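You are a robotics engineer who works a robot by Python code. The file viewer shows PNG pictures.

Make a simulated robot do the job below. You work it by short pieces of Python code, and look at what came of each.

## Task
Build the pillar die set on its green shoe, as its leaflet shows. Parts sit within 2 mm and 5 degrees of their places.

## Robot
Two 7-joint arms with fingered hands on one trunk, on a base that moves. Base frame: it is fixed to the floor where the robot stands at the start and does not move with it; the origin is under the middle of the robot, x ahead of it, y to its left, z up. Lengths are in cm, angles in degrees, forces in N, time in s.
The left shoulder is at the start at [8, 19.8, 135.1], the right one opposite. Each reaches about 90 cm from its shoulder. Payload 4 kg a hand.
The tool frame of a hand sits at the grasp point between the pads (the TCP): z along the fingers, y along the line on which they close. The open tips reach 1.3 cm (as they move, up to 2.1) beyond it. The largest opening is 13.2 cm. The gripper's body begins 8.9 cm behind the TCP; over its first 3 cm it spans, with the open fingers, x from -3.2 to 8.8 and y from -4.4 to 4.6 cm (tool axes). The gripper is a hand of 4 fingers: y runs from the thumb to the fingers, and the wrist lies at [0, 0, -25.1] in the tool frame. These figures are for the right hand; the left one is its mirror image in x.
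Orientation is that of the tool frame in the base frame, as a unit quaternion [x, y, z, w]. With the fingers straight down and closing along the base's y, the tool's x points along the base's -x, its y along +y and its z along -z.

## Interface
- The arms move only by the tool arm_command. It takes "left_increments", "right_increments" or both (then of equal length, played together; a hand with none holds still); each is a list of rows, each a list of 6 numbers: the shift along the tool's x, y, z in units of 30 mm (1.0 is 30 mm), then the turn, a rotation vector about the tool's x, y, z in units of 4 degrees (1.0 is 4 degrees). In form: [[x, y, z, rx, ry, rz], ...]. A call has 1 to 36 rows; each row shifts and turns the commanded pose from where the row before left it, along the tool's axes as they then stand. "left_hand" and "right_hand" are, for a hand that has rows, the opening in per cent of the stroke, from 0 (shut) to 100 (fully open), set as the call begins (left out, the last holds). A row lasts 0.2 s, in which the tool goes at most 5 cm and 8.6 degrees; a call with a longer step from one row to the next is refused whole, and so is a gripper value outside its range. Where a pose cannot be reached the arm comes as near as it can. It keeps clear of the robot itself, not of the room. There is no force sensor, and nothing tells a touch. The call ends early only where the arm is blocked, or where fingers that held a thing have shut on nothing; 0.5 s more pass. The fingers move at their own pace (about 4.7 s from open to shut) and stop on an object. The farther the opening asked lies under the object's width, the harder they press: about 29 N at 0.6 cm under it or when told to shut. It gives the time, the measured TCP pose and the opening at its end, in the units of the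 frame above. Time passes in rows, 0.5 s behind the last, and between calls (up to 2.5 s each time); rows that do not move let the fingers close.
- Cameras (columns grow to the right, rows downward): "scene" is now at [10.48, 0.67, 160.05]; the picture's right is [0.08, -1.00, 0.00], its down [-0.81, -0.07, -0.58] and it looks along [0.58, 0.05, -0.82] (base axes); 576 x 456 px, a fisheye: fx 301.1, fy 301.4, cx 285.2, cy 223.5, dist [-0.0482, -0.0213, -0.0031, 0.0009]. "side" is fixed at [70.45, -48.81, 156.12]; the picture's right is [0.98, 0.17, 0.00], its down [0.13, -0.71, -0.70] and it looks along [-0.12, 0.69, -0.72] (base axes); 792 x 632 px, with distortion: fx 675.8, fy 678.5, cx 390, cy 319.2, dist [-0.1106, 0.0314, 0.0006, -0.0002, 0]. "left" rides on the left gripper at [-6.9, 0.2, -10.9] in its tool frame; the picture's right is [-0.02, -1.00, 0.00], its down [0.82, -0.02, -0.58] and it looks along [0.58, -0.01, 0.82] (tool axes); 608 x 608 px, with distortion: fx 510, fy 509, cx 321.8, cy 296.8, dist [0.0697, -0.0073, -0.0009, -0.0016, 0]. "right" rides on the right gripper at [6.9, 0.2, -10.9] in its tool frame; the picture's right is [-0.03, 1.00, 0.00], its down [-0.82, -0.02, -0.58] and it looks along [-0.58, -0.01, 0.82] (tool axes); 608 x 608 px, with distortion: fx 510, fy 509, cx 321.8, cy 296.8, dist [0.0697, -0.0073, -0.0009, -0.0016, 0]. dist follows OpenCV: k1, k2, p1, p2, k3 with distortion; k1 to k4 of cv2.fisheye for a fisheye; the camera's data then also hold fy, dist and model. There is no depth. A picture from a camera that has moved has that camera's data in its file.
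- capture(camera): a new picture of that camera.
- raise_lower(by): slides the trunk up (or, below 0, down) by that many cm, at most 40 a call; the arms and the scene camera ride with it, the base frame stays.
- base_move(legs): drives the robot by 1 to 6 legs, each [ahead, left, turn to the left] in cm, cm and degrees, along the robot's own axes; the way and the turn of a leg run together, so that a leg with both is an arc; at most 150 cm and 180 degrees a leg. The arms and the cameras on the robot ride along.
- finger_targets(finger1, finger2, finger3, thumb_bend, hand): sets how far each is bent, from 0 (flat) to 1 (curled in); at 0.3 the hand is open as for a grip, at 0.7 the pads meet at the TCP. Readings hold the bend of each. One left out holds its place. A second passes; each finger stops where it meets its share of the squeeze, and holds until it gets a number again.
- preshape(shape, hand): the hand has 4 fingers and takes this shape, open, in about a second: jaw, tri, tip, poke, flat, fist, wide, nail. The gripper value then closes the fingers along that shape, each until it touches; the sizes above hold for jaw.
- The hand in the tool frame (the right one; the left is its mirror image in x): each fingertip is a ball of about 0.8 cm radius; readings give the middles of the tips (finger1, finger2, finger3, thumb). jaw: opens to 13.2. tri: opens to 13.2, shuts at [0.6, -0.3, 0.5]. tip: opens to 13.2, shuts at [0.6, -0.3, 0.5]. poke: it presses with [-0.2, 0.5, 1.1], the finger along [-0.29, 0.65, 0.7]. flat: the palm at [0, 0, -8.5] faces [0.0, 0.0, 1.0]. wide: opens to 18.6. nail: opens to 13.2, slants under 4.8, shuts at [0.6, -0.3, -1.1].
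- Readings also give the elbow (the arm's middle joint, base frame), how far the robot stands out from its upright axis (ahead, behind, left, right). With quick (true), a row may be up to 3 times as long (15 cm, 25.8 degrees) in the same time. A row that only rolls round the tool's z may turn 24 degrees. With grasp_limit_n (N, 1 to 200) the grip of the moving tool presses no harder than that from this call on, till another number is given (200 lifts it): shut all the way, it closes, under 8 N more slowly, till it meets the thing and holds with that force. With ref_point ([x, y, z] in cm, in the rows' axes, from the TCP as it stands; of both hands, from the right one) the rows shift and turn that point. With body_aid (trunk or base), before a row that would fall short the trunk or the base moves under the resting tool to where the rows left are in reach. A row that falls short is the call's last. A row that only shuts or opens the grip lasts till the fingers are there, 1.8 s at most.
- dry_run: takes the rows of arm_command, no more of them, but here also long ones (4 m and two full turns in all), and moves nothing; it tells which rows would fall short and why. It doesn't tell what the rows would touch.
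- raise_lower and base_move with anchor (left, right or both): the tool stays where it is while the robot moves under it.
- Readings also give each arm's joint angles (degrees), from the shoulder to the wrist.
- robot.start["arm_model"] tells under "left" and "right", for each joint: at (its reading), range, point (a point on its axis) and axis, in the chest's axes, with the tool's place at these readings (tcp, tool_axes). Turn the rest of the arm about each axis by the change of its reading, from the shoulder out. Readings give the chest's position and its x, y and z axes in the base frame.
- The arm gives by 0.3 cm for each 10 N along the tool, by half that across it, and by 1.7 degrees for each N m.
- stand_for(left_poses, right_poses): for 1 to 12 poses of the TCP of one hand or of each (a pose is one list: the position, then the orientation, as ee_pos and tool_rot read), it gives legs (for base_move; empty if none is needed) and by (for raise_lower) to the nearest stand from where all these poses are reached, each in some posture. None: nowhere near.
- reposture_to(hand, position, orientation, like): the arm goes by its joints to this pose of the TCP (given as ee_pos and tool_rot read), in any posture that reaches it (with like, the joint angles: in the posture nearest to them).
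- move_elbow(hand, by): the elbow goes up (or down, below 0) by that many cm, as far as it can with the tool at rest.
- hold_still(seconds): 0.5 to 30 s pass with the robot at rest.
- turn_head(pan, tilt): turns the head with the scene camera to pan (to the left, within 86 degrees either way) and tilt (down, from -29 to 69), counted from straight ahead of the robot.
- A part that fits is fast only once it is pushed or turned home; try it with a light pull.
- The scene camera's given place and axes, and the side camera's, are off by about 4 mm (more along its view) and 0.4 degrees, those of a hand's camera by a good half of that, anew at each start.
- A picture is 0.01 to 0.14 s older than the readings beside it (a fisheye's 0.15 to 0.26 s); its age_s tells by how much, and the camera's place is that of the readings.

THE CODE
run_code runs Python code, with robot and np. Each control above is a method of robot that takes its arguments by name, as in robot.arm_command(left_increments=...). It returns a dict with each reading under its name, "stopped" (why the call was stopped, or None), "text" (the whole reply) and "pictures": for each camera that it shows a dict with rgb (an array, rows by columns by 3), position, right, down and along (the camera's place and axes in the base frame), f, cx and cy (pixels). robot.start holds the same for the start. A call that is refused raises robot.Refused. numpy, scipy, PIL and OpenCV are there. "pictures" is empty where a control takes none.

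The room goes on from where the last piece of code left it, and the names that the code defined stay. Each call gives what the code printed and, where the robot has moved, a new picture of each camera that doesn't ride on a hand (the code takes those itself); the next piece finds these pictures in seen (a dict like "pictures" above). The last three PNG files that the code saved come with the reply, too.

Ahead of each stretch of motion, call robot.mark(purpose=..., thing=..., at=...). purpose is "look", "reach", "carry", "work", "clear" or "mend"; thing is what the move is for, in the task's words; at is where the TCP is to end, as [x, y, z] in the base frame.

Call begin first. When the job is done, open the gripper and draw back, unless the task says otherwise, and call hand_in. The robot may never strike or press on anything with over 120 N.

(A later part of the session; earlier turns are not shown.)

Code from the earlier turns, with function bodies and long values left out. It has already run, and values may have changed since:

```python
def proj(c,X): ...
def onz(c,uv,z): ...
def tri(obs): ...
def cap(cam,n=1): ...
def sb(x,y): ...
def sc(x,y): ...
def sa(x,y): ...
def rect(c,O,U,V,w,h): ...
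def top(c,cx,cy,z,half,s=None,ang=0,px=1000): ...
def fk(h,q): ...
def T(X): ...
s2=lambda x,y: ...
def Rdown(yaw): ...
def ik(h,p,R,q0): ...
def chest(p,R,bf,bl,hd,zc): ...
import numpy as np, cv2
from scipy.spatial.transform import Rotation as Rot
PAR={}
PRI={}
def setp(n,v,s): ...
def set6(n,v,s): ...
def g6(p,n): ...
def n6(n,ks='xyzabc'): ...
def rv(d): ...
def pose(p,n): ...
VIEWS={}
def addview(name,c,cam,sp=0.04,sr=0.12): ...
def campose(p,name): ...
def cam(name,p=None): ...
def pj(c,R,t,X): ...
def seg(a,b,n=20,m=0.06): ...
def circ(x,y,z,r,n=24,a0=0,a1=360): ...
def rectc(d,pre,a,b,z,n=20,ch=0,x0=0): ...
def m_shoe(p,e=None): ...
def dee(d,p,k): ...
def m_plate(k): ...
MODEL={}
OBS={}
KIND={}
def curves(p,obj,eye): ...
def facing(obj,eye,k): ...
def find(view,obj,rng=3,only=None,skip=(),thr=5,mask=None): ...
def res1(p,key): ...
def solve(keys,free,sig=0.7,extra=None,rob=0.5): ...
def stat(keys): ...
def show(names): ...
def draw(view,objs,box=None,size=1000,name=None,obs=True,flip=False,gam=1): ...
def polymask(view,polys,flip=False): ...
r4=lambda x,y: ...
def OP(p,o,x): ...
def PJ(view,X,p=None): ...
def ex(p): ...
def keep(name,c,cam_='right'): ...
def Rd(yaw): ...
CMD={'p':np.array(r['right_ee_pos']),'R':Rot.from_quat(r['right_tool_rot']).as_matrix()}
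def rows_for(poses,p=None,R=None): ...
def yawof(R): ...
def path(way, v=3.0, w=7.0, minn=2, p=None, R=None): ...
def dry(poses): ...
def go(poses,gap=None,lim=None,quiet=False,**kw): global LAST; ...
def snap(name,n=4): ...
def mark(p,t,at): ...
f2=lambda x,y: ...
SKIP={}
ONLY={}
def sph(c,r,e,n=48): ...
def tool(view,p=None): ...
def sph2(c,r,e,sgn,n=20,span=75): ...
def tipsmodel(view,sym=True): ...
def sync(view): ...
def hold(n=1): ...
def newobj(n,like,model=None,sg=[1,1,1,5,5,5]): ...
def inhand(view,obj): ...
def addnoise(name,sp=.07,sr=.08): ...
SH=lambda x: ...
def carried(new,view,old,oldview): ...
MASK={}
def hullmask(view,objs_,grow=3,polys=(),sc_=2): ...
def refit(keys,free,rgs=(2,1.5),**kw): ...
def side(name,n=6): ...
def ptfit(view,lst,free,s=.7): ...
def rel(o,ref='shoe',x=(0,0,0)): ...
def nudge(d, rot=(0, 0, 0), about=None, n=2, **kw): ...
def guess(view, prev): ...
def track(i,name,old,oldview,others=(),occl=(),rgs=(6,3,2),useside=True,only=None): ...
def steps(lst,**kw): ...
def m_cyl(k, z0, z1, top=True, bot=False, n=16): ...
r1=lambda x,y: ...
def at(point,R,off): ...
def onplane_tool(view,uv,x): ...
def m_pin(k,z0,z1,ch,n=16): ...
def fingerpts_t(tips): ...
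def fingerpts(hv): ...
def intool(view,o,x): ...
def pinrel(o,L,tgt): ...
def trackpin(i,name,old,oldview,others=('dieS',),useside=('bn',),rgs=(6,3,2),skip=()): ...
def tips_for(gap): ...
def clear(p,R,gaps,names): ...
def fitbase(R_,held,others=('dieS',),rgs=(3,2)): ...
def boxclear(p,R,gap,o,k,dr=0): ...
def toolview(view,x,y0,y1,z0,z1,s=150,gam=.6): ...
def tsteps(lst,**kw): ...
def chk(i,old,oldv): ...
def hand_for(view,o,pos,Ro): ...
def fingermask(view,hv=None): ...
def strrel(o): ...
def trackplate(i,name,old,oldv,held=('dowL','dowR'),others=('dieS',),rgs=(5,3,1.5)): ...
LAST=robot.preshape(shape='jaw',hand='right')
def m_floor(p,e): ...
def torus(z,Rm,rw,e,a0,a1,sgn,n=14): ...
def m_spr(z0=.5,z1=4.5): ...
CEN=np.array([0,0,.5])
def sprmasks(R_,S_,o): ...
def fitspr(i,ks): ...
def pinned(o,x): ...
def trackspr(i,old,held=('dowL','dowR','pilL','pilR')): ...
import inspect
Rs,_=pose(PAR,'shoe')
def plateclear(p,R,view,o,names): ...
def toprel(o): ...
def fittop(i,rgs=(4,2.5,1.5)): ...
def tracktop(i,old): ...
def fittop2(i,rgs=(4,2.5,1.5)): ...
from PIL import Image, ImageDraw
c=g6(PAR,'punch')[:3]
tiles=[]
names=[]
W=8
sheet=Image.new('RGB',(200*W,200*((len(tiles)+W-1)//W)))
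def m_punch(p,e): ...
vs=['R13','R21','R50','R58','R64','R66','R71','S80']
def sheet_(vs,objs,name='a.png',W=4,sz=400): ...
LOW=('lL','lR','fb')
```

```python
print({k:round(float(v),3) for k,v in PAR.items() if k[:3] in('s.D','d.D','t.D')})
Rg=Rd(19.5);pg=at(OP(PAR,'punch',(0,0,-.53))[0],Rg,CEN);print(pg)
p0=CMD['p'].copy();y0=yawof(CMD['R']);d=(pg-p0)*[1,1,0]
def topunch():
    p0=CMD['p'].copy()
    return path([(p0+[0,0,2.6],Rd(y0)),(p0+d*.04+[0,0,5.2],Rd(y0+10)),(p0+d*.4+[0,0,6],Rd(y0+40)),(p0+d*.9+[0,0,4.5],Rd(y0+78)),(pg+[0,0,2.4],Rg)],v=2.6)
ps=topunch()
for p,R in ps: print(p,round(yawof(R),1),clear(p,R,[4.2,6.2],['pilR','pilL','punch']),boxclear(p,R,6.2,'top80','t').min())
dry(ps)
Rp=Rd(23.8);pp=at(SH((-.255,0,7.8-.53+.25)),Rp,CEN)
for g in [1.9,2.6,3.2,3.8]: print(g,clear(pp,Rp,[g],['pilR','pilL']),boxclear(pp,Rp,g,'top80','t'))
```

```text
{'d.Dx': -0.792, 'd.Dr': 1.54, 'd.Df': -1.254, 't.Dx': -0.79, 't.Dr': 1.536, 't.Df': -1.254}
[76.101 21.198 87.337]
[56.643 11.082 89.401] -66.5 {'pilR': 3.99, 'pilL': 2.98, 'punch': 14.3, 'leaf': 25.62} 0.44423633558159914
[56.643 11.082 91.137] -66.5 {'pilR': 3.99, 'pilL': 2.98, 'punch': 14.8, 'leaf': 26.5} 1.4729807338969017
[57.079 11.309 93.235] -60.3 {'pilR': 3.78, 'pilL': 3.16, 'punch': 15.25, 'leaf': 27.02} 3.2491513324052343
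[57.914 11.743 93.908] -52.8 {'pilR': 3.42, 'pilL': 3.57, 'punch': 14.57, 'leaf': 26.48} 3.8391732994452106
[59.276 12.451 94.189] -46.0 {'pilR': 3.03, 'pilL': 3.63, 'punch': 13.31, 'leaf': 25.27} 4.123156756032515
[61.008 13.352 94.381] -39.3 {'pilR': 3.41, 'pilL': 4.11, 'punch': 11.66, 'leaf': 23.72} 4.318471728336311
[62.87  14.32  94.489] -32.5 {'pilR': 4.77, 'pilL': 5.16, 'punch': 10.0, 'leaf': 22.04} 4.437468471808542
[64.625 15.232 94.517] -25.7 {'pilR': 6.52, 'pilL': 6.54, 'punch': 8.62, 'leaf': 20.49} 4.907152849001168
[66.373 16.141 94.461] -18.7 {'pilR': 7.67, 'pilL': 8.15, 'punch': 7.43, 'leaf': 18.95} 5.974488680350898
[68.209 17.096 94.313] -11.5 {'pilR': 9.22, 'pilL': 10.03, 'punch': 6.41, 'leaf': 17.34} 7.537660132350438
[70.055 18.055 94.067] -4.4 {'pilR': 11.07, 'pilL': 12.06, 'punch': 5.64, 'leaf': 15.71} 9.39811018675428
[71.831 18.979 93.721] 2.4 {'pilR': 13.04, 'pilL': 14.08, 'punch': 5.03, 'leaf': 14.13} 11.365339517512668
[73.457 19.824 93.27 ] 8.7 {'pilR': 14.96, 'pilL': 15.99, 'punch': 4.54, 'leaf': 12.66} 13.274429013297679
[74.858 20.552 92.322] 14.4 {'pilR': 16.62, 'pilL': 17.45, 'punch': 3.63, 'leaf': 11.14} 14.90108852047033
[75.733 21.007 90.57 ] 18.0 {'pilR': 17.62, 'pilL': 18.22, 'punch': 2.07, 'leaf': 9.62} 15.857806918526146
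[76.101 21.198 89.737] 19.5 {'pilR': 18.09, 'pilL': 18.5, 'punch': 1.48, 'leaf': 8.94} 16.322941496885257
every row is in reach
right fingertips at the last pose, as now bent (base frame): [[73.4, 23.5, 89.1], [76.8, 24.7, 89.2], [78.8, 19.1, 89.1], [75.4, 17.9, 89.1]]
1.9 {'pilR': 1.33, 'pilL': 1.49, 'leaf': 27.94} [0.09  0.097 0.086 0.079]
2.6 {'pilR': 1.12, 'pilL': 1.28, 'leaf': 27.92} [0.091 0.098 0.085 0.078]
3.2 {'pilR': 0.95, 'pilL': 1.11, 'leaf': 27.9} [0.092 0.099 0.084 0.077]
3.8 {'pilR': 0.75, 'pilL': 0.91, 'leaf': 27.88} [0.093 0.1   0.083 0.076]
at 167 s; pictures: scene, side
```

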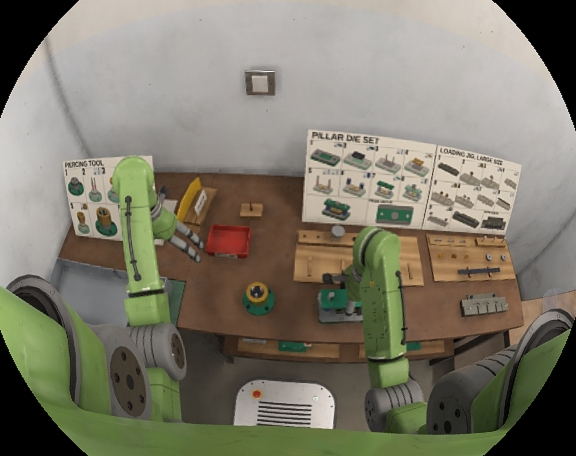

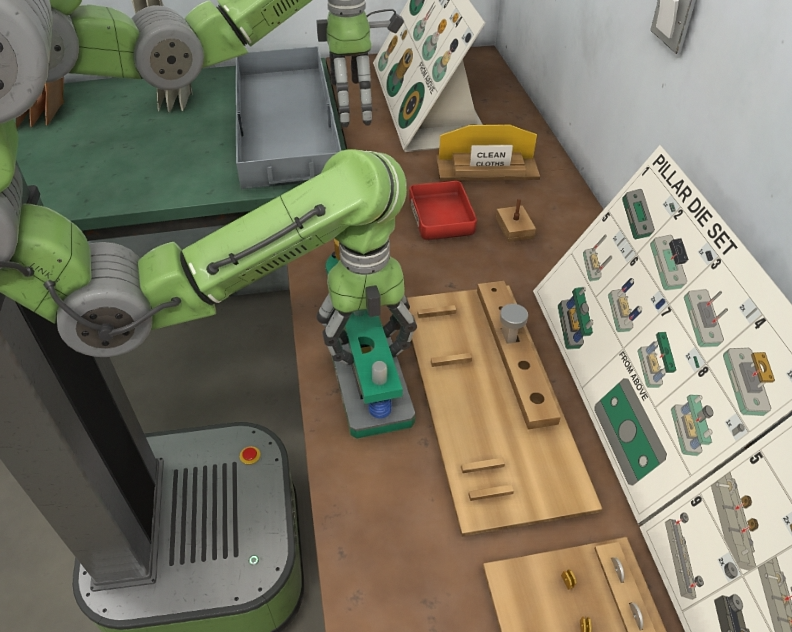

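```python
mark('clear','top plate',CMD['p']+[0,0,5])
go(hold(1),gap=6.1)
print(LAST['right_fingertips'])
if LAST['right_finger_gap']>5.7:
    mark('reach','punch',pg)
    go(topunch())
    v=snap('R81');v['near']=True;side('S81',12);guess('R81',None)
    draw('R81',['punch'],name='a.png',flip=True,size=1000,box=(0,0,608,608))
    newobj('topS',[*SH((0,0,6.6)),0,0,PAR['shoe.c']],'top',sg=[.03,.03,1,.2,.2,.3])
    MASK['S81','topS']=hullmask('S81',['pilL','pilR'],grow=1)&(np.arange(632)[:,None]<PJ('S81',OP(PAR,'topS',(0,-7.5,0)))[0,1])&~(abs(np.arange(632)[:,None]-PJ('S81',OP(PAR,'topS',(0,0,0)))[0,1])<10);SKIP['S81','topS']=('hL','hR')
    refit([('S81','topS')],n6('topS'),rgs=(2.5,1.5));print(rel('topS'))
    draw('S81',['topS','pilR','pilL','shoe'],name='b.png',size=1000)
```

```text
t 168.8 stopped None cmd [56.643 11.082 88.518] -66.48 err [ 0.057  0.098 -0.188] [-0.134 -0.028  0.153] gap 6.06 q [-9.5, -25.0, 44.2, 91.7, 123.0, 144.2, 128.3] chest 135.88
[[1.77, 3.8, 0.5], [-1.78, 3.85, 0.51], [-1.77, -3.81, 0.5], [1.83, -3.81, 0.49]]
t 172.5 stopped None cmd [76.101 21.198 89.737] 19.5 err [ 0.059  0.072 -0.227] [ 0.319  0.171 -0.048] gap 6.09 q [-8.7, 22.9, 34.0, 41.7, 138.4, 121.9, 56.8] chest 135.38
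R81 mount [  7.024   0.148 -10.883] [ 27.427  28.068 -88.178] vs cmd [  6.934   0.134 -10.663] [ 27.652  27.772 -88.344]
S81/topS:121,0.17
(array([-0.019,  0.007,  6.651]), array([-0.039, -0.   ,  0.213]))
at 172 s; pictures: scene, side, a.png, b.png
```

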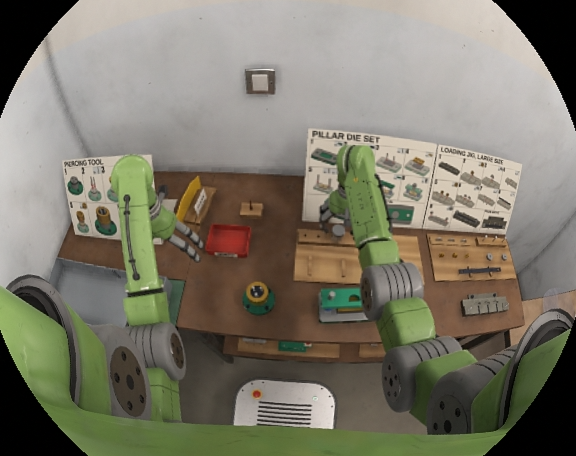

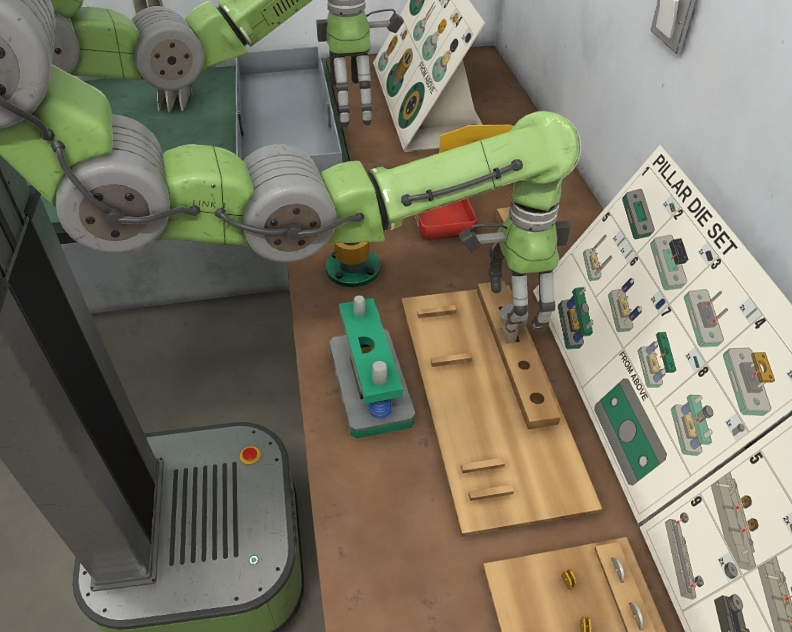

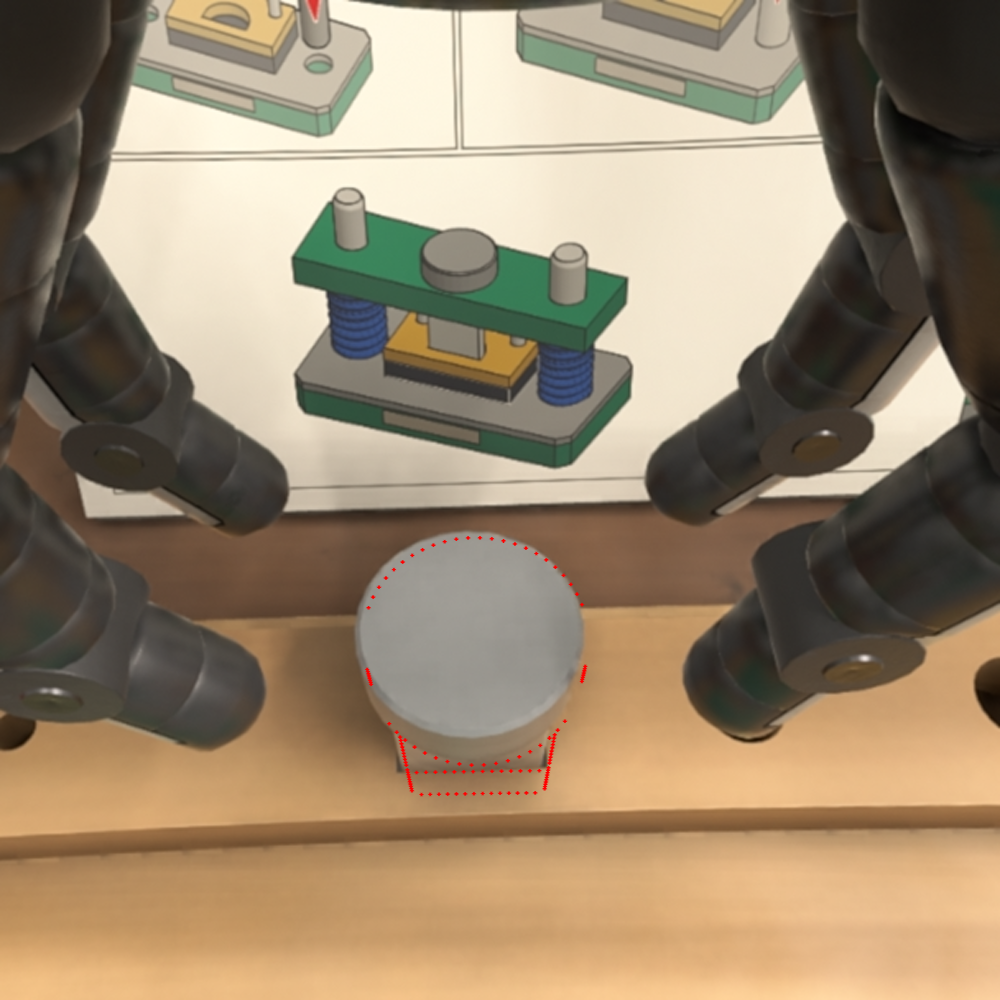

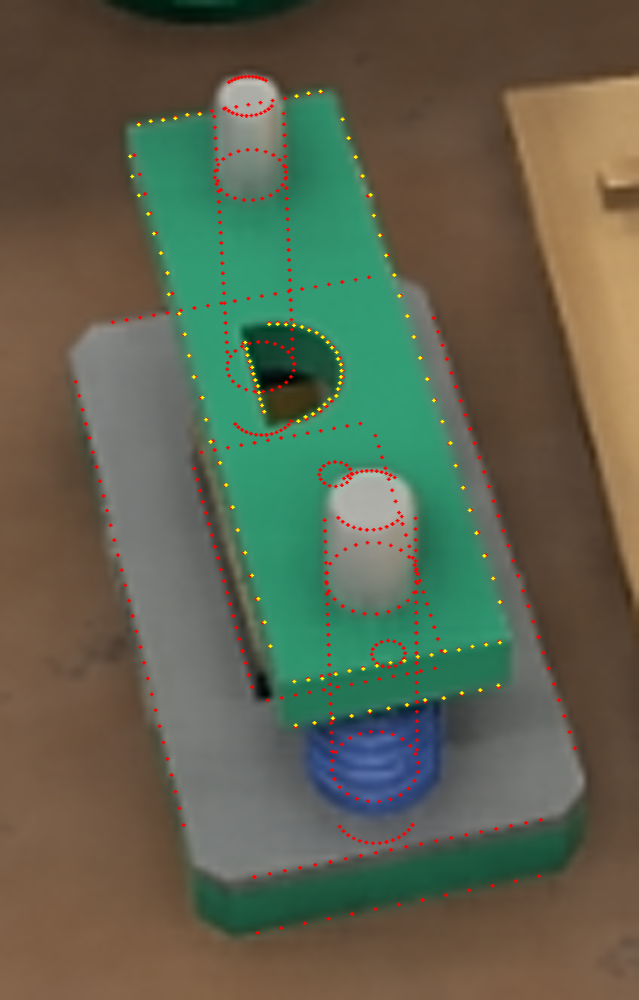

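```python
def m_punch2(p,e):
    d=m_punch(p,e);r,c,h,f,w,k,L=[p['P.'+s] for s in 'r c h f w k L'.split()];A=np.degrees(np.arctan2(e[1],e[0]))
    t=np.radians(np.linspace(A+80,A+280,48));u=np.c_[np.cos(t),np.sin(t)];vis=(u@np.array(e[:2])-r+e[2])>0
    d['tf']=np.c_[u*np.where(vis,r,r-c)[:,None],np.where(vis,-c,0)]
    d['tn']=circ(0,0,-c,r,24,A-60,A+60)
    return d
newobj('pun81','punch',sg=[.05,.05,.05,.4,.4,3]);MODEL['pun81']=m_punch2
for k in n6('vR81'): PRI[k]=(PRI[k][0],.15)
ONLY['R81','pun81']=('tf','tn','k')
refit([('R81','pun81')],n6('vR81')+n6('pun81'),rgs=(6,3,1.5))
ONLY['R81','pun81']=('tf','tn','k','bn','s1','s2')
refit([('R81','pun81')],n6('vR81')+n6('pun81'),rgs=(2,1.5))
print(g6(PAR,'pun81'),intool('R81','pun81',[(0,0,0),(0,0,-.53)]),tool('R81')[1]-CMD['p'],np.degrees(Rot.from_matrix(tool('R81')[0]@CMD['R'].T).as_rotvec()),g6(PAR,'vR81'))
draw('R81',['pun81'],name='a.png',flip=True,size=1000)
```

```text
R81/pun81:86,0.18
R81/pun81:110,0.20
[76.096 21.209 87.366 -0.46   0.5   19.798] [[-0.002  0.031  2.127]
 [ 0.005  0.026  2.657]] [ 0.004 -0.031 -0.244] [0.3   0.02  0.033] [-0.063  0.019 -0.004  0.107  0.035  0.013]
at 172 s; pictures: a.png
```

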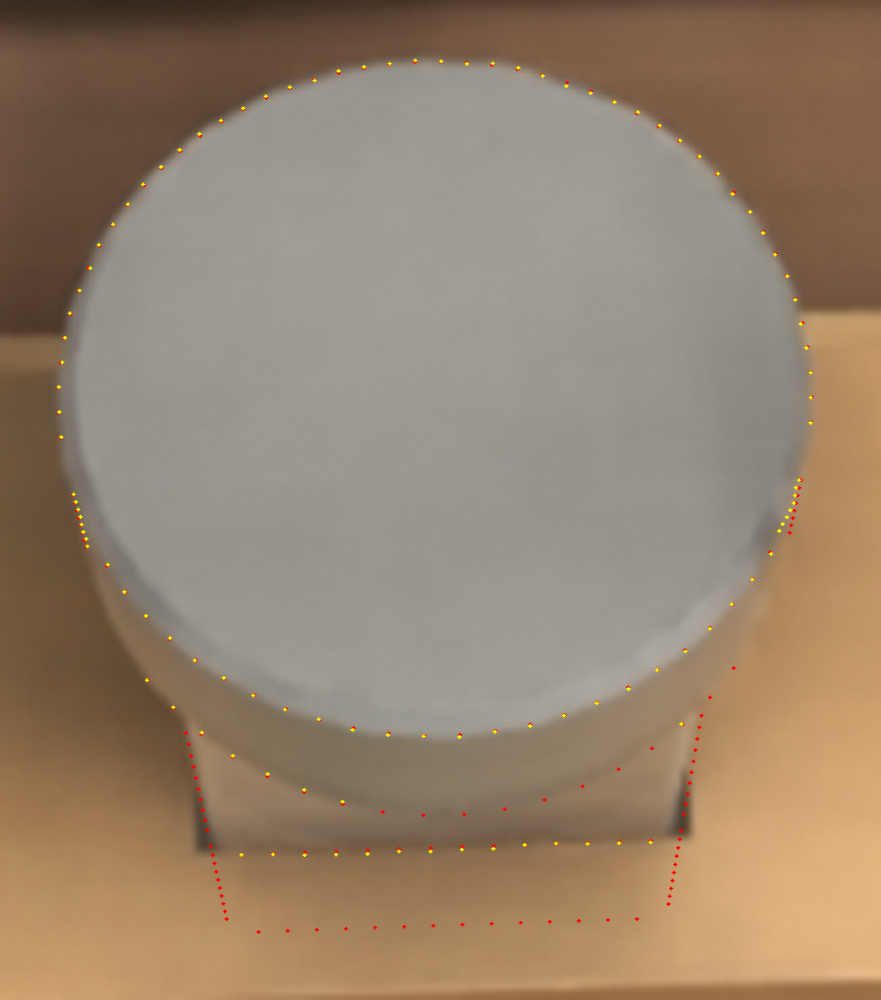

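```python
steps([(0,0,-.5),(0,0,-.8),(0,0,-.6),(0,0,-.28)],gap=3.8)
def snappun(i,oldv,oldo,free_view=True):
    R_='R%d'%i;v=snap(R_);v['near']=True;guess(R_,oldv);return R_
R_=snappun(82,'R81','pun81')
for k in n6('vR82'): PRI[k]=(PRI[k][0],.12)
MASK[R_,'pun81']=fingermask(R_);ONLY[R_,'pun81']=('tf','tn','k')
refit([(R_,'pun81')],n6('v'+R_),rgs=(6,3,1.5))
print(intool(R_,'pun81',[(0,0,0),(0,0,-.53)]),tool(R_)[1]-CMD['p'],LAST['right_fingertips'])
draw(R_,['pun81'],name='a.png',flip=True,size=1000,box=(0,0,608,608))
```

```text
t 174.4 stopped None cmd [76.101 21.198 87.557] 19.5 err [-0.031  0.042 -0.147] [ 0.471 -0.035 -0.161] gap 3.71 q [-8.6, 23.7, 30.6, 41.6, 140.8, 117.7, 59.3] chest 135.38
R82 mount [  6.971   0.137 -11.082] [ 27.346  28.061 -88.244] vs cmd [  7.023   0.123 -10.913] [ 27.801  27.933 -88.499]
R82/pun81:70,0.37
[[-0.03   0.034  0.094]
 [-0.024  0.028  0.624]] [-0.023 -0.032 -0.098] [[1.77, 2.65, 0.6], [-1.79, 2.74, 0.51], [-1.71, -2.82, 0.61], [1.8, -2.67, 0.53]]
at 174 s; pictures: scene, side, a.png
```

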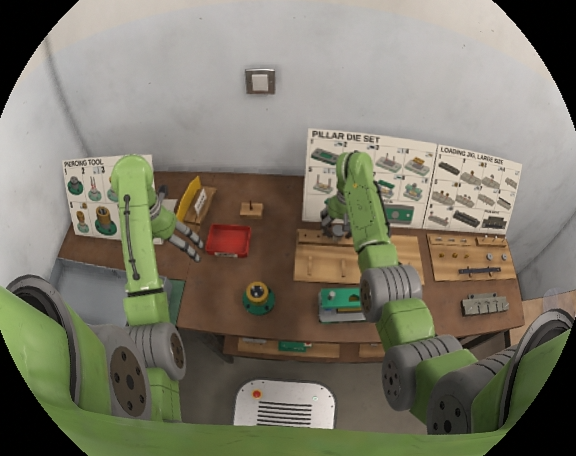

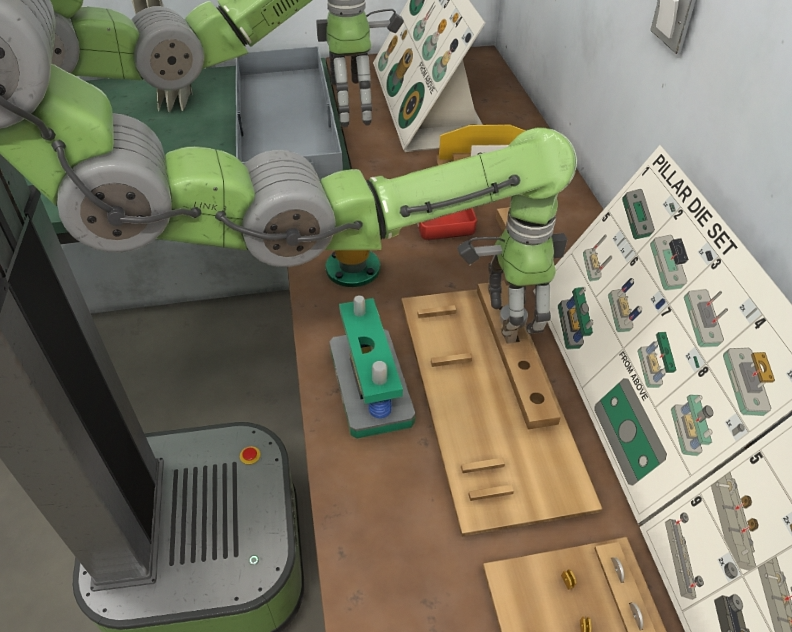

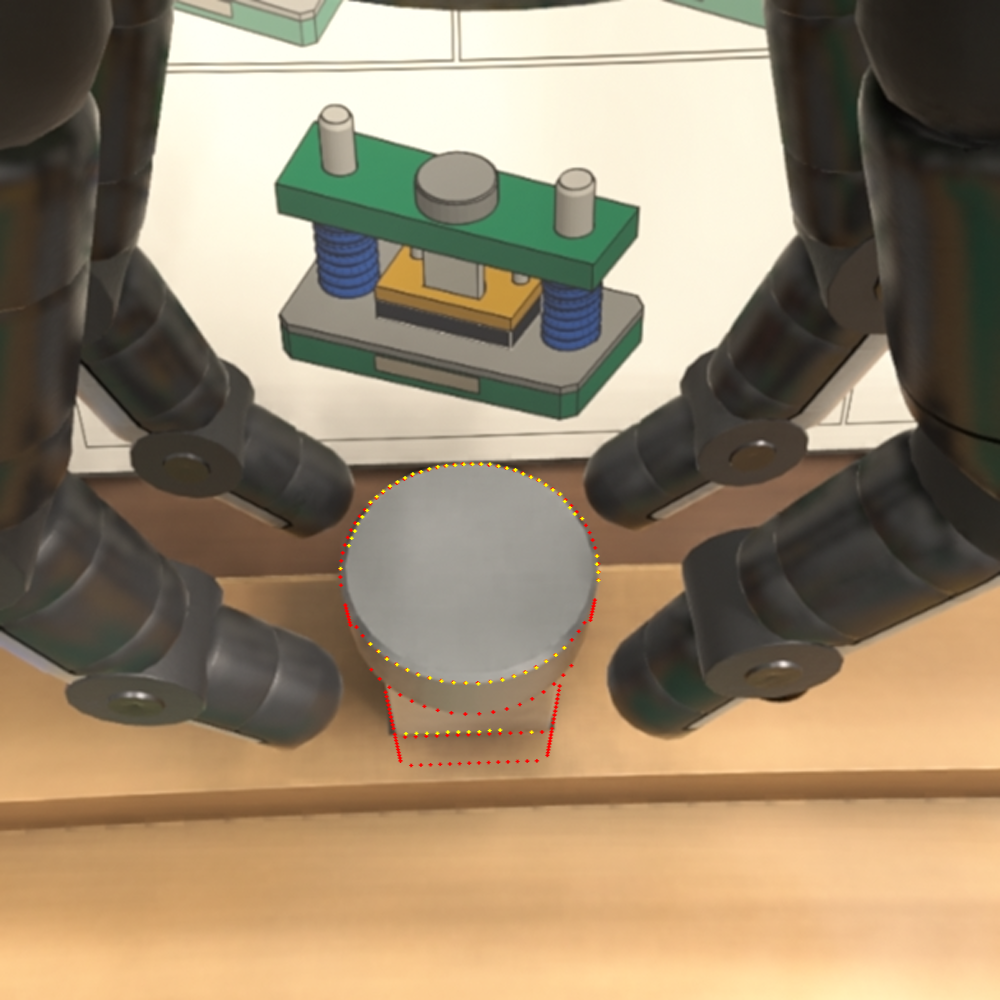

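```python
steps([(0,0,-.19),(0,0,0),(0,0,0),(0,0,0),(0,0,0)],gap=0,lim=10)
R_=snappun(83,'R82','pun81');side('S83',6)
newobj('pun83','pun81',sg=[.2,.2,.2,.6,.6,1.5])
MASK[R_,'pun83']=fingermask(R_);ONLY[R_,'pun83']=('tf','tn','k');MASK.pop((R_,'pun83'))
refit([(R_,'pun83')],n6('pun83'),rgs=(5,3,1.5))
print(g6(PAR,'pun83'),intool(R_,'pun83',[(0,0,0),(0,0,-6.4)]),tool(R_)[1]-CMD['p'],LAST['right_fingertips'])
draw(R_,['pun83'],name='a.png',flip=True,size=1000,box=(150,80,500,400))
```

```text
t 175.7 stopped None cmd [76.101 21.198 87.367] 19.5 err [ 0.009  0.192 -0.077] [ 0.471 -0.035 -0.161] gap 2.06 q [-8.7, 24.0, 30.1, 41.4, 141.1, 117.1, 59.7] chest 135.38
R83 mount [  6.929   0.015 -10.873] [ 27.252  28.025 -88.282] vs cmd [  6.893   0.13  -10.773] [ 27.707  27.897 -88.537]
R83/pun83:76,0.29
[76.068 21.236 87.459 -0.151 -0.425 19.83 ] [[ 0.032  0.    -0.084]
 [ 0.001 -0.07   6.316]] [-0.002  0.048  0.008] [[1.85, 1.85, 0.52], [-1.8, 1.7, 0.5], [-1.8, -1.76, 0.51], [1.86, -1.82, 0.5]]
at 176 s; pictures: scene, side, a.png
```

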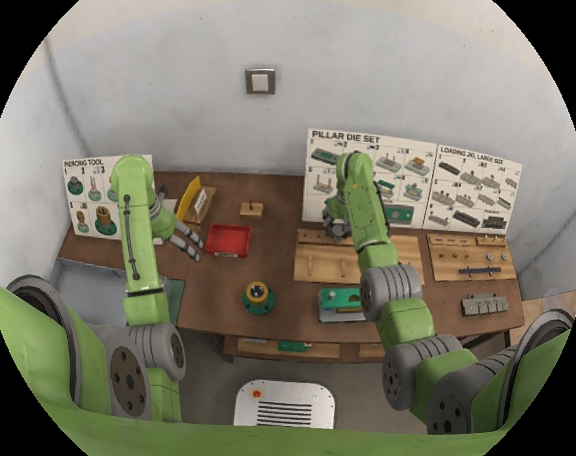

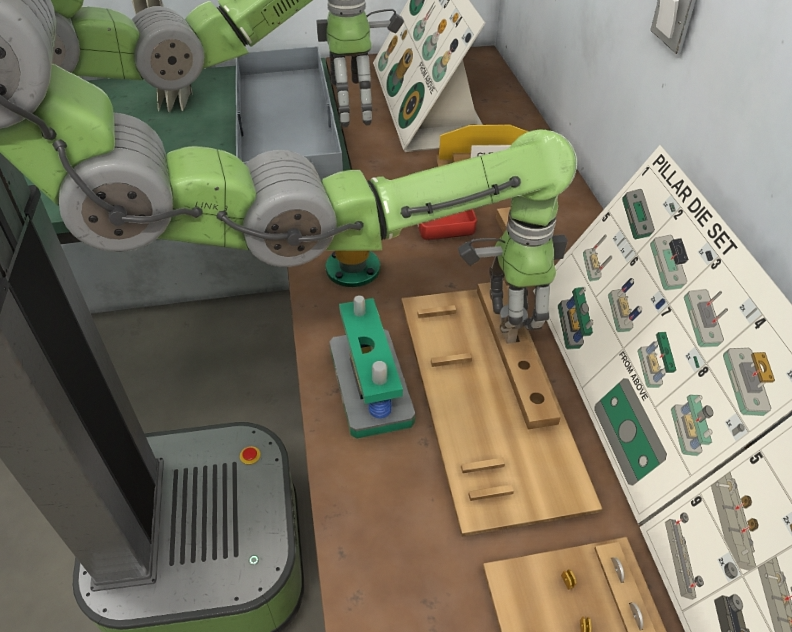

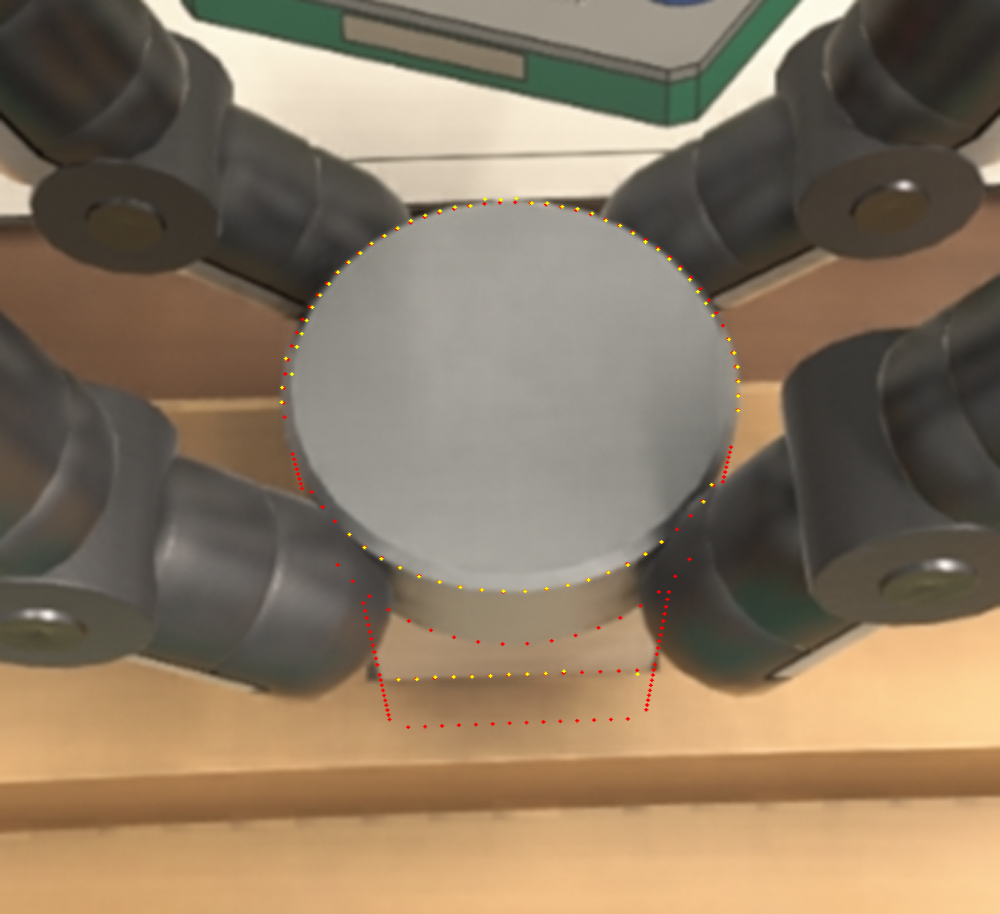

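```python
mark('carry','punch',pp)
steps([(0,0,.3),(0,0,.5),(0,0,.5)])
R_=snappun(84,'R83','pun81');side('S84',6)
carried('pun84',R_,'pun83','R83');ONLY[R_,'pun84']=('tf','tn')
for k in n6('pun84','abc'): PRI[k]=(PAR[k],.6)
refit([(R_,'pun84')],n6('pun84','xyzab'),rgs=(5,3,1.5))
print(g6(PAR,'pun84'),intool(R_,'pun84',[(0,0,0),(0,0,-6.4)]),tool(R_)[1]-CMD['p'],LAST['right_fingertips'])
draw(R_,['pun84'],name='a.png',flip=True,size=1000,box=(150,80,500,400))
Rt_,_=pose(PAR,'topS');tgt=OP(PAR,'topS',(-.255,0,0))[0]
ph=at(tgt+[0,0,6.4+1.1],Rd(23.9),(0.03,0,-.06));Rh=Rd(23.9);p0=CMD['p'].copy();d=(ph-p0)*[1,1,0];print(ph)
ps=[(p0+[0,0,.5],CMD['R']),(p0+[0,0,1.1],CMD['R'])]+path([(p0+d*.02+[0,0,3],Rd(19.6)),(p0+d*.3+[0,0,7],Rd(21)),(p0+d*.68+[0,0,ph[2]-p0[2]+1.1],Rd(23)),(ph-d*.06+[0,0,.7],Rh),(ph,Rh)],v=1.9,p=p0+[0,0,1.1])
for p,R in ps: print(p,(p-[0,0,6.35]-tgt)@Rs,clear(p,R,[2],['pilL','pilR']))
dry(ps)
```

```text
t 176.8 stopped None cmd [76.101 21.198 88.667] 19.5 err [-0.041  0.052 -0.067] [ 0.49  -0.148 -0.161] gap 2.08 q [-8.7, 23.1, 32.4, 42.1, 139.5, 120.0, 58.0] chest 135.38
R84 mount [  6.931   0.126 -10.986] [ 27.377  27.989 -88.298] vs cmd [  7.01    0.129 -10.883] [ 27.907  27.963 -88.527]
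R84/pun84:65,0.25
[76.119 21.242 88.758  0.302 -1.287 19.836] [[ 0.014 -0.027 -0.063]
 [-0.105 -0.091  6.336]] [0.022 0.074 0.028] [[1.85, 1.85, 0.52], [-1.77, 1.64, 0.42], [-1.8, -1.76, 0.51], [1.86, -1.82, 0.5]]
[56.816 10.38  96.219]
[76.101 21.198 89.167] [22.04   2.117 -5.962] {'pilL': 18.44, 'pilR': 18.15, 'leaf': 8.66}
[76.101 21.198 89.767] [22.04   2.117 -5.362] {'pilL': 18.44, 'pilR': 18.22, 'leaf': 8.96}
[76.022 21.154 90.424] [21.951  2.108 -4.705] {'pilL': 18.36, 'pilR': 18.24, 'leaf': 9.37}
[75.701 20.974 91.703] [21.584  2.073 -3.426] {'pilL': 18.06, 'pilR': 18.16, 'leaf': 10.32}
[74.771 20.452 93.042] [20.522  1.971 -2.087] {'pilL': 17.1, 'pilR': 17.45, 'leaf': 11.9}
[73.308 19.632 94.197] [18.853  1.81  -0.932] {'pilL': 15.59, 'pilR': 16.13, 'leaf': 13.9}
[71.625 18.687 95.121] [16.931  1.625 -0.008] {'pilL': 13.91, 'pilR': 14.52, 'leaf': 16.0}
[70.023 17.789 95.773] [15.104  1.45   0.644] {'pilL': 12.37, 'pilR': 13.0, 'leaf': 17.88}
[68.442 16.902 96.313] [13.299  1.276  1.184] {'pilL': 10.93, 'pilR': 11.56, 'leaf': 19.69}
[66.791 15.976 96.787] [11.415  1.095  1.658] {'pilL': 9.54, 'pilR': 10.17, 'leaf': 21.53}
[65.107 15.031 97.138] [9.493 0.91  2.009] {'pilL': 8.26, 'pilR': 8.86, 'leaf': 23.34}
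[63.424 14.087 97.311] [7.572 0.725 2.182] {'pilL': 7.13, 'pilR': 7.68, 'leaf': 25.06}
[61.743 13.144 97.295] [5.653 0.541 2.166] {'pilL': 6.18, 'pilR': 6.63, 'leaf': 26.69}
[60.034 12.185 97.187] [3.703 0.353 2.058] {'pilL': 5.55, 'pilR': 5.85, 'leaf': 28.3}
[58.383 11.259 96.986] [1.818 0.172 1.857] {'pilL': 5.31, 'pilR': 5.42, 'leaf': 29.81}
[57.281 10.641 96.572] [0.56  0.051 1.443] {'pilL': 5.2, 'pilR': 5.15, 'leaf': 30.68}
[56.816 10.38  96.219] [0.03 0.   1.09] {'pilL': 4.97, 'pilR': 4.87, 'leaf': 30.96}
every row is in reach
right fingertips at the last pose, as now bent (base frame): [[54.4, 11.3, 95.5], [57.8, 12.6, 95.6], [59.1, 9.6, 95.5], [55.8, 8.0, 95.5]]
at 177 s; pictures: scene, side, a.png
```

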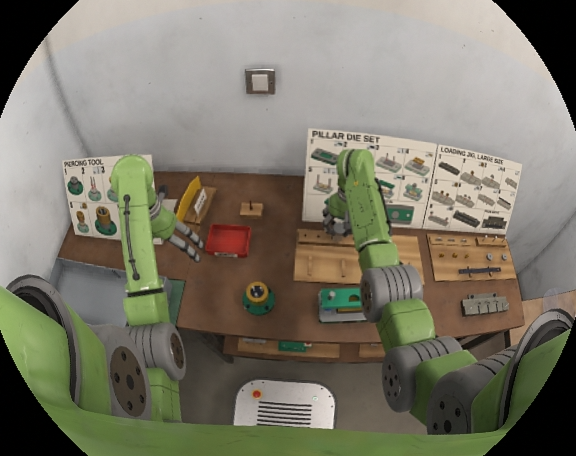

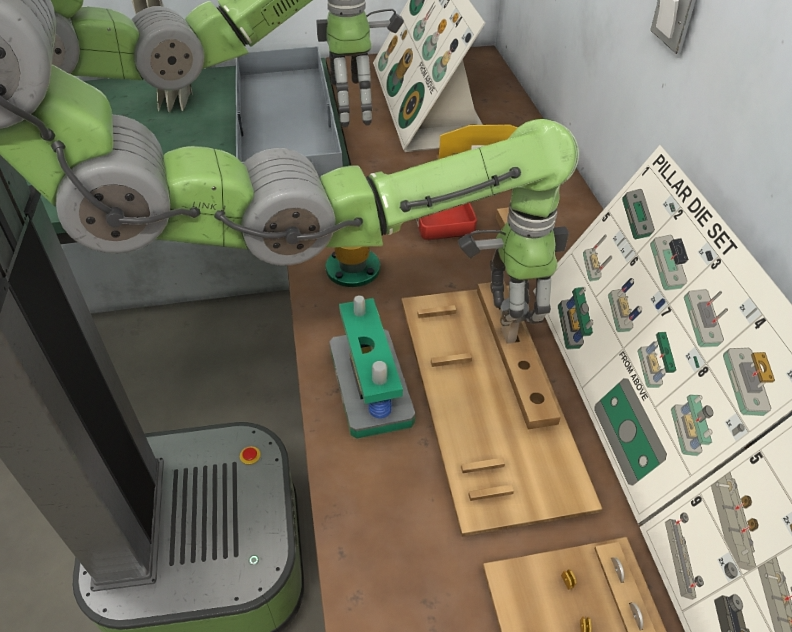

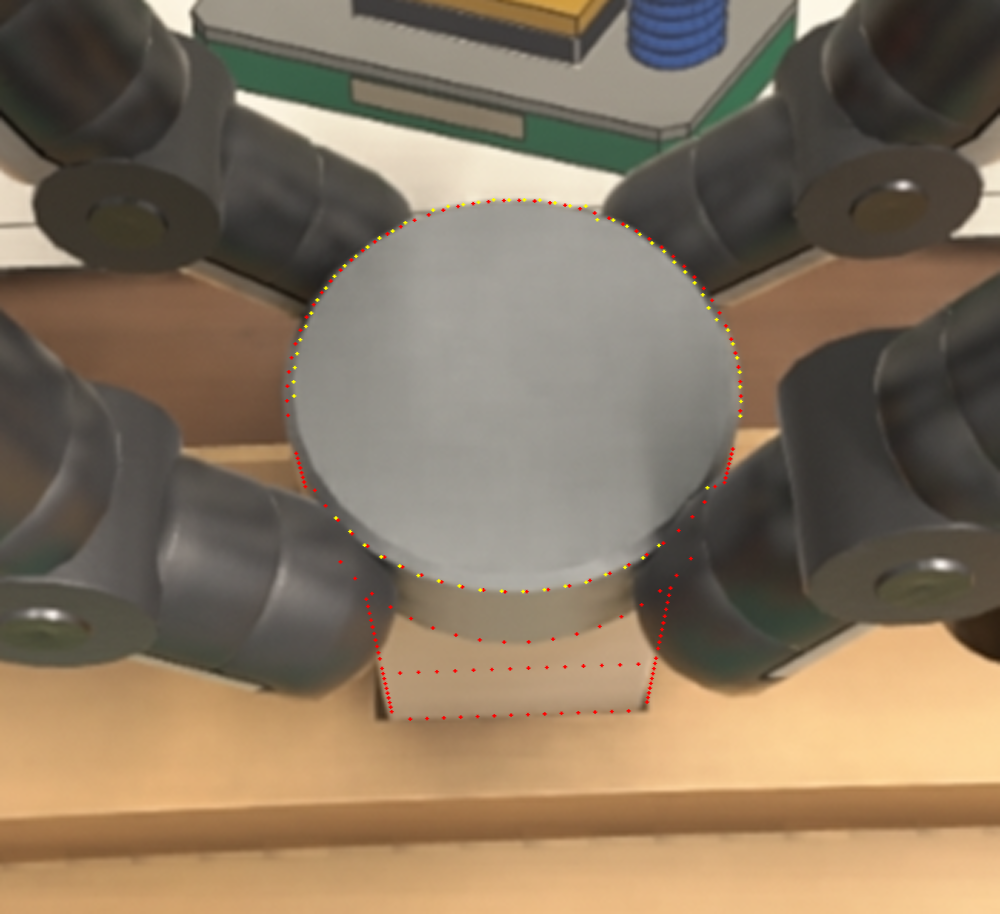

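```python
go(ps)
R_=snappun(85,None,None);side('S85',12)
carried('pun85',R_,'pun83','R83')
print(LAST['right_fingertips'])
draw(R_,['pun85','topS','pilL','pilR','shoe'],name='a.png',flip=True,size=1200,box=(0,0,608,608))
draw('S85',['pun85','topS'],name='b.png',size=1000)
```

```text
t 180.7 stopped None cmd [56.816 10.38  96.219] 23.9 err [ 0.014 -0.01  -0.059] [ 0.36  -0.041 -0.359] gap 2.03 q [-8.0, -41.8, 78.6, 77.3, 117.6, 150.9, 31.5] chest 135.77
R85 mount [  7.07    0.176 -10.762] [ 27.368  28.074 -88.169] vs cmd [  7.095   0.147 -10.681] [ 27.689  28.091 -88.578]
[[1.85, 1.85, 0.52], [-1.83, 1.62, 0.5], [-1.8, -1.76, 0.51], [1.86, -1.82, 0.5]]
at 181 s; pictures: scene, side, a.png, b.png
```

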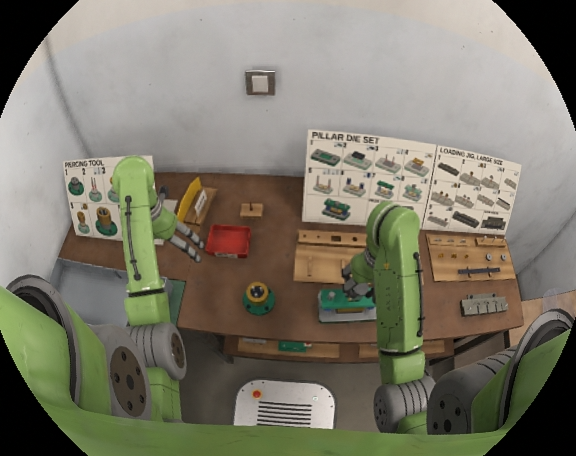

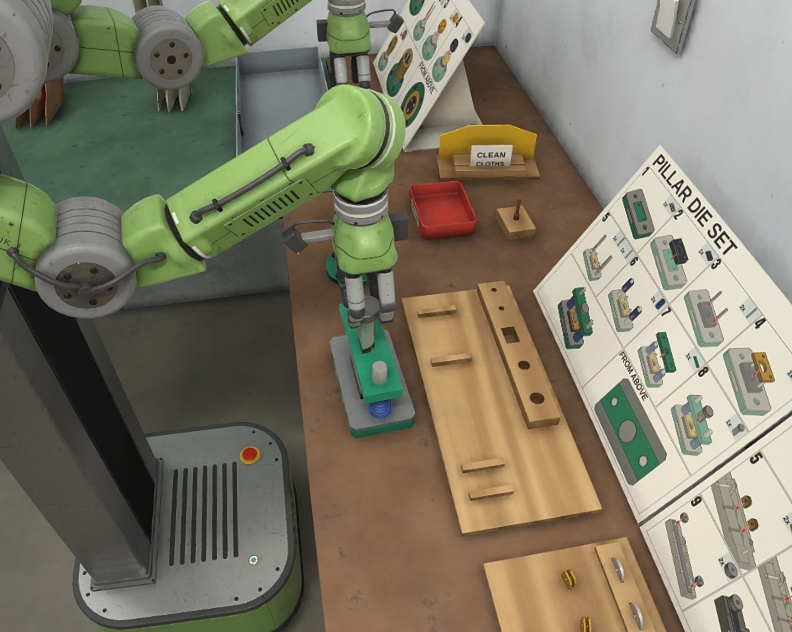

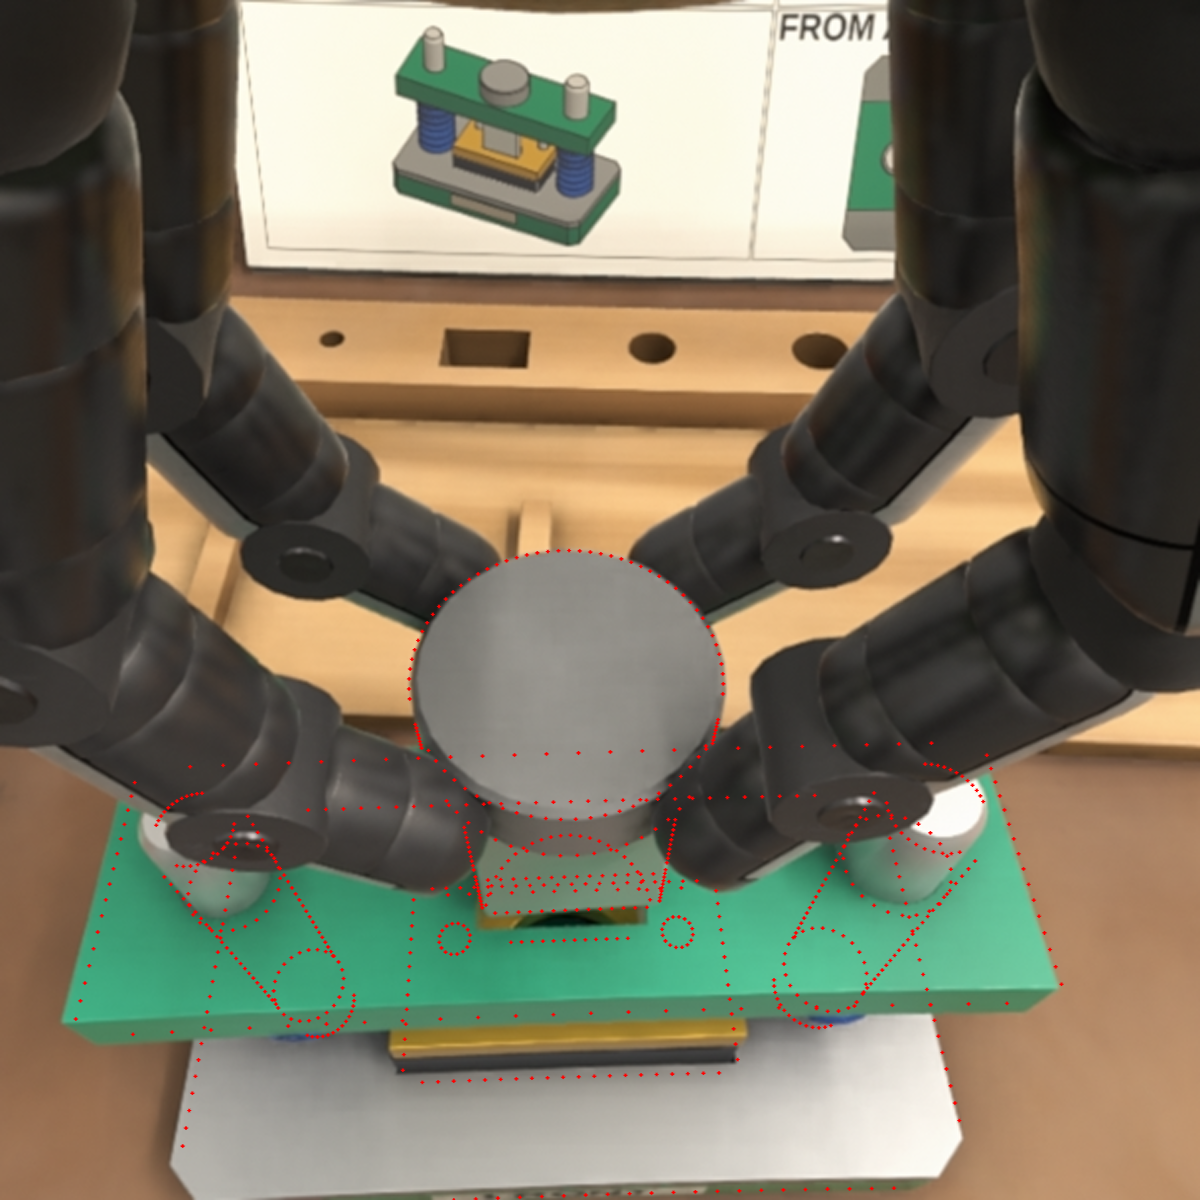

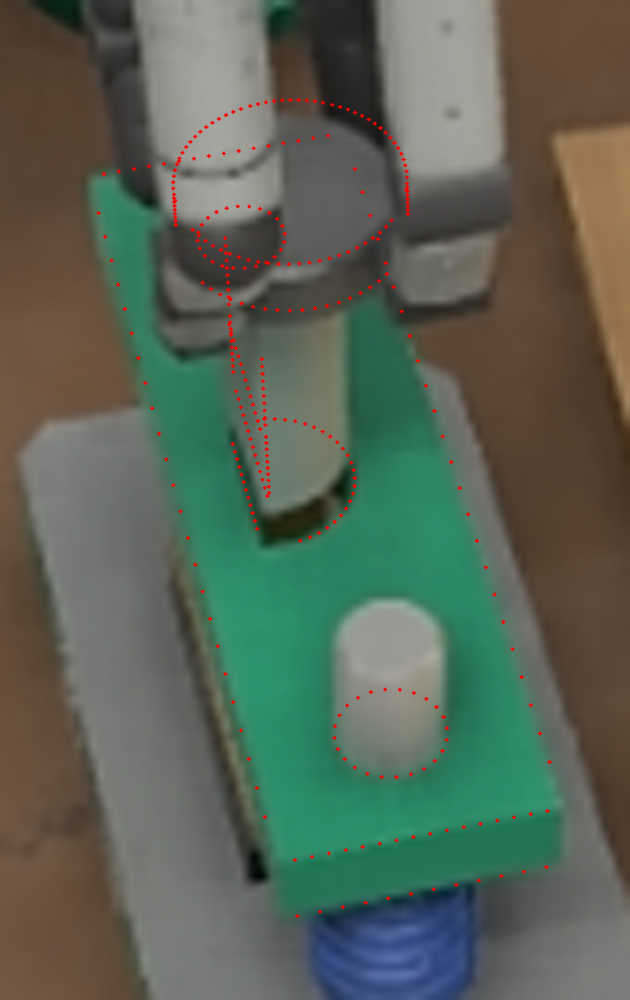

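```python
PAR['P.w']=1.5;PAR['P.f']=-.95;PRI['P.f']=(-.96,.03);PRI['P.L']=(6.4,.1);PAR['P.r']=2.0;PAR['P.h']=1.2;PAR['P.c']=.1
def m_punch3(p,e):
    d=m_punch2(p,e);r,c,h,f,w,k,L=[p['P.'+s] for s in 'r c h f w k L'.split()];cx=f+.43
    ex,ey=e[0]-cx,e[1];a=np.arctan2(ey,ex)+np.arccos(min(1,w/np.hypot(ex,ey)));x,y=cx+w*np.cos(a),w*np.sin(a)
    d['sb']=seg((x,y,-3.6),(x,y,-L+.3),14,0)
    d['ab']=circ(cx,0,-L,w,14,-88,-35)
    d.pop('k');d.pop('eL');d.pop('eR')
    return d
MODEL['pun85']=m_punch3
def punrel(o):
    Rt_,t=pose(PAR,'topS');Ro,_=pose(PAR,o);b=OP(PAR,o,(PAR['P.f']+.43,0,-PAR['P.L']))[0]
    e=(b-t)@Rt_-[PAR['t.Dx'],0,0];rot=np.degrees(Rot.from_matrix(Rt_.T@Ro).as_rotvec());print('e',e,'rot',rot);return e,rot,b
def fitview(R_,o,rgs):
    for k in n6('v'+R_): PRI[k]=(PRI[k][0],.15)
    fm=fingermask(R_);hp=hullmask(R_,[o],grow=1)
    MASK[R_,'topS']=fm|hp;ONLY[R_,'topS']=('oF','uF','oL','oR','Df')
    MASK[R_,'shoe']=fm|hullmask(R_,['topS'],grow=8);ONLY[R_,'shoe']=('oF','oL','oR')
    ks=[(R_,'topS'),(R_,'shoe')];refit(ks,n6('v'+R_),rgs=rgs);return ks
def fitpun(i,ks,extra=(),rgs=(3,2,1.5)):
    R_,S_,o='R%d'%i,'S%d'%i,'pun%d'%i
    yy,xx=np.mgrid[:608,:608];m=np.zeros((608,608),bool)
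    for u in[(425,830),(715,828)]: c=f2(u[0]*1216/1200,u[1]*1216/1200);m|=np.hypot(xx-c[0],yy-c[1])<36
    MASK[R_,o]=m;ONLY[R_,o]=('tf','tn','bn','lL','lR','fb')
    ONLY[S_,o]=('sb','ab','lL')
    refit(ks+[(R_,o),(S_,o)],n6('v'+R_)+n6(o)+list(extra),rgs=rgs)
    print(intool(R_,o,[(0,0,0),(0,0,-6.4)]),tool(R_)[1]-CMD['p'],g6(PAR,'v'+R_))
    draw(R_,[o,'topS'],name='a.png',flip=True,size=1000,box=(220,90,420,340));draw(S_,[o,'topS'],name='b.png',size=900,box=(345,295,395,365))
    return punrel(o)
ptfit('R85',[('topS',(-2.5,8.5,0),f2(62*1216/1200,1022*1216/1200)),('topS',(-2.5,-8.5,0),f2(1058*1216/1200,988*1216/1200))],n6('vR85'))
carried('pun85','R85','pun83','R83');MODEL['pun85']=m_punch3
ks=fitview('R85','pun85',(4,2.5,1.5));carried('pun85','R85','pun83','R83');MODEL['pun85']=m_punch3
e,rot,b=fitpun(85,ks,extra=['P.f','P.L']);print(PAR['P.f'],PAR['P.L'])
draw('R85',['topS','shoe'],name='c.png',flip=True,size=1200,box=(0,0,608,300))
```

```text
R85/topS:79,0.11 R85/shoe:34,0.13
R85/topS:79,0.11 R85/shoe:34,0.15 R85/pun85:99,0.18 S85/pun85:32,0.22
[[ 0.037 -0.031 -0.101]
 [ 0.024 -0.068  6.299]] [-0.097 -0.194 -0.17 ] [-0.153  0.001 -0.05   0.142 -0.06  -0.017]
e [-0.114 -0.195  1.054] rot [-0.013 -0.446  2.256]
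-0.9529327675106841 6.3131467654186375
at 181 s; pictures: a.png, b.png, c.png
```

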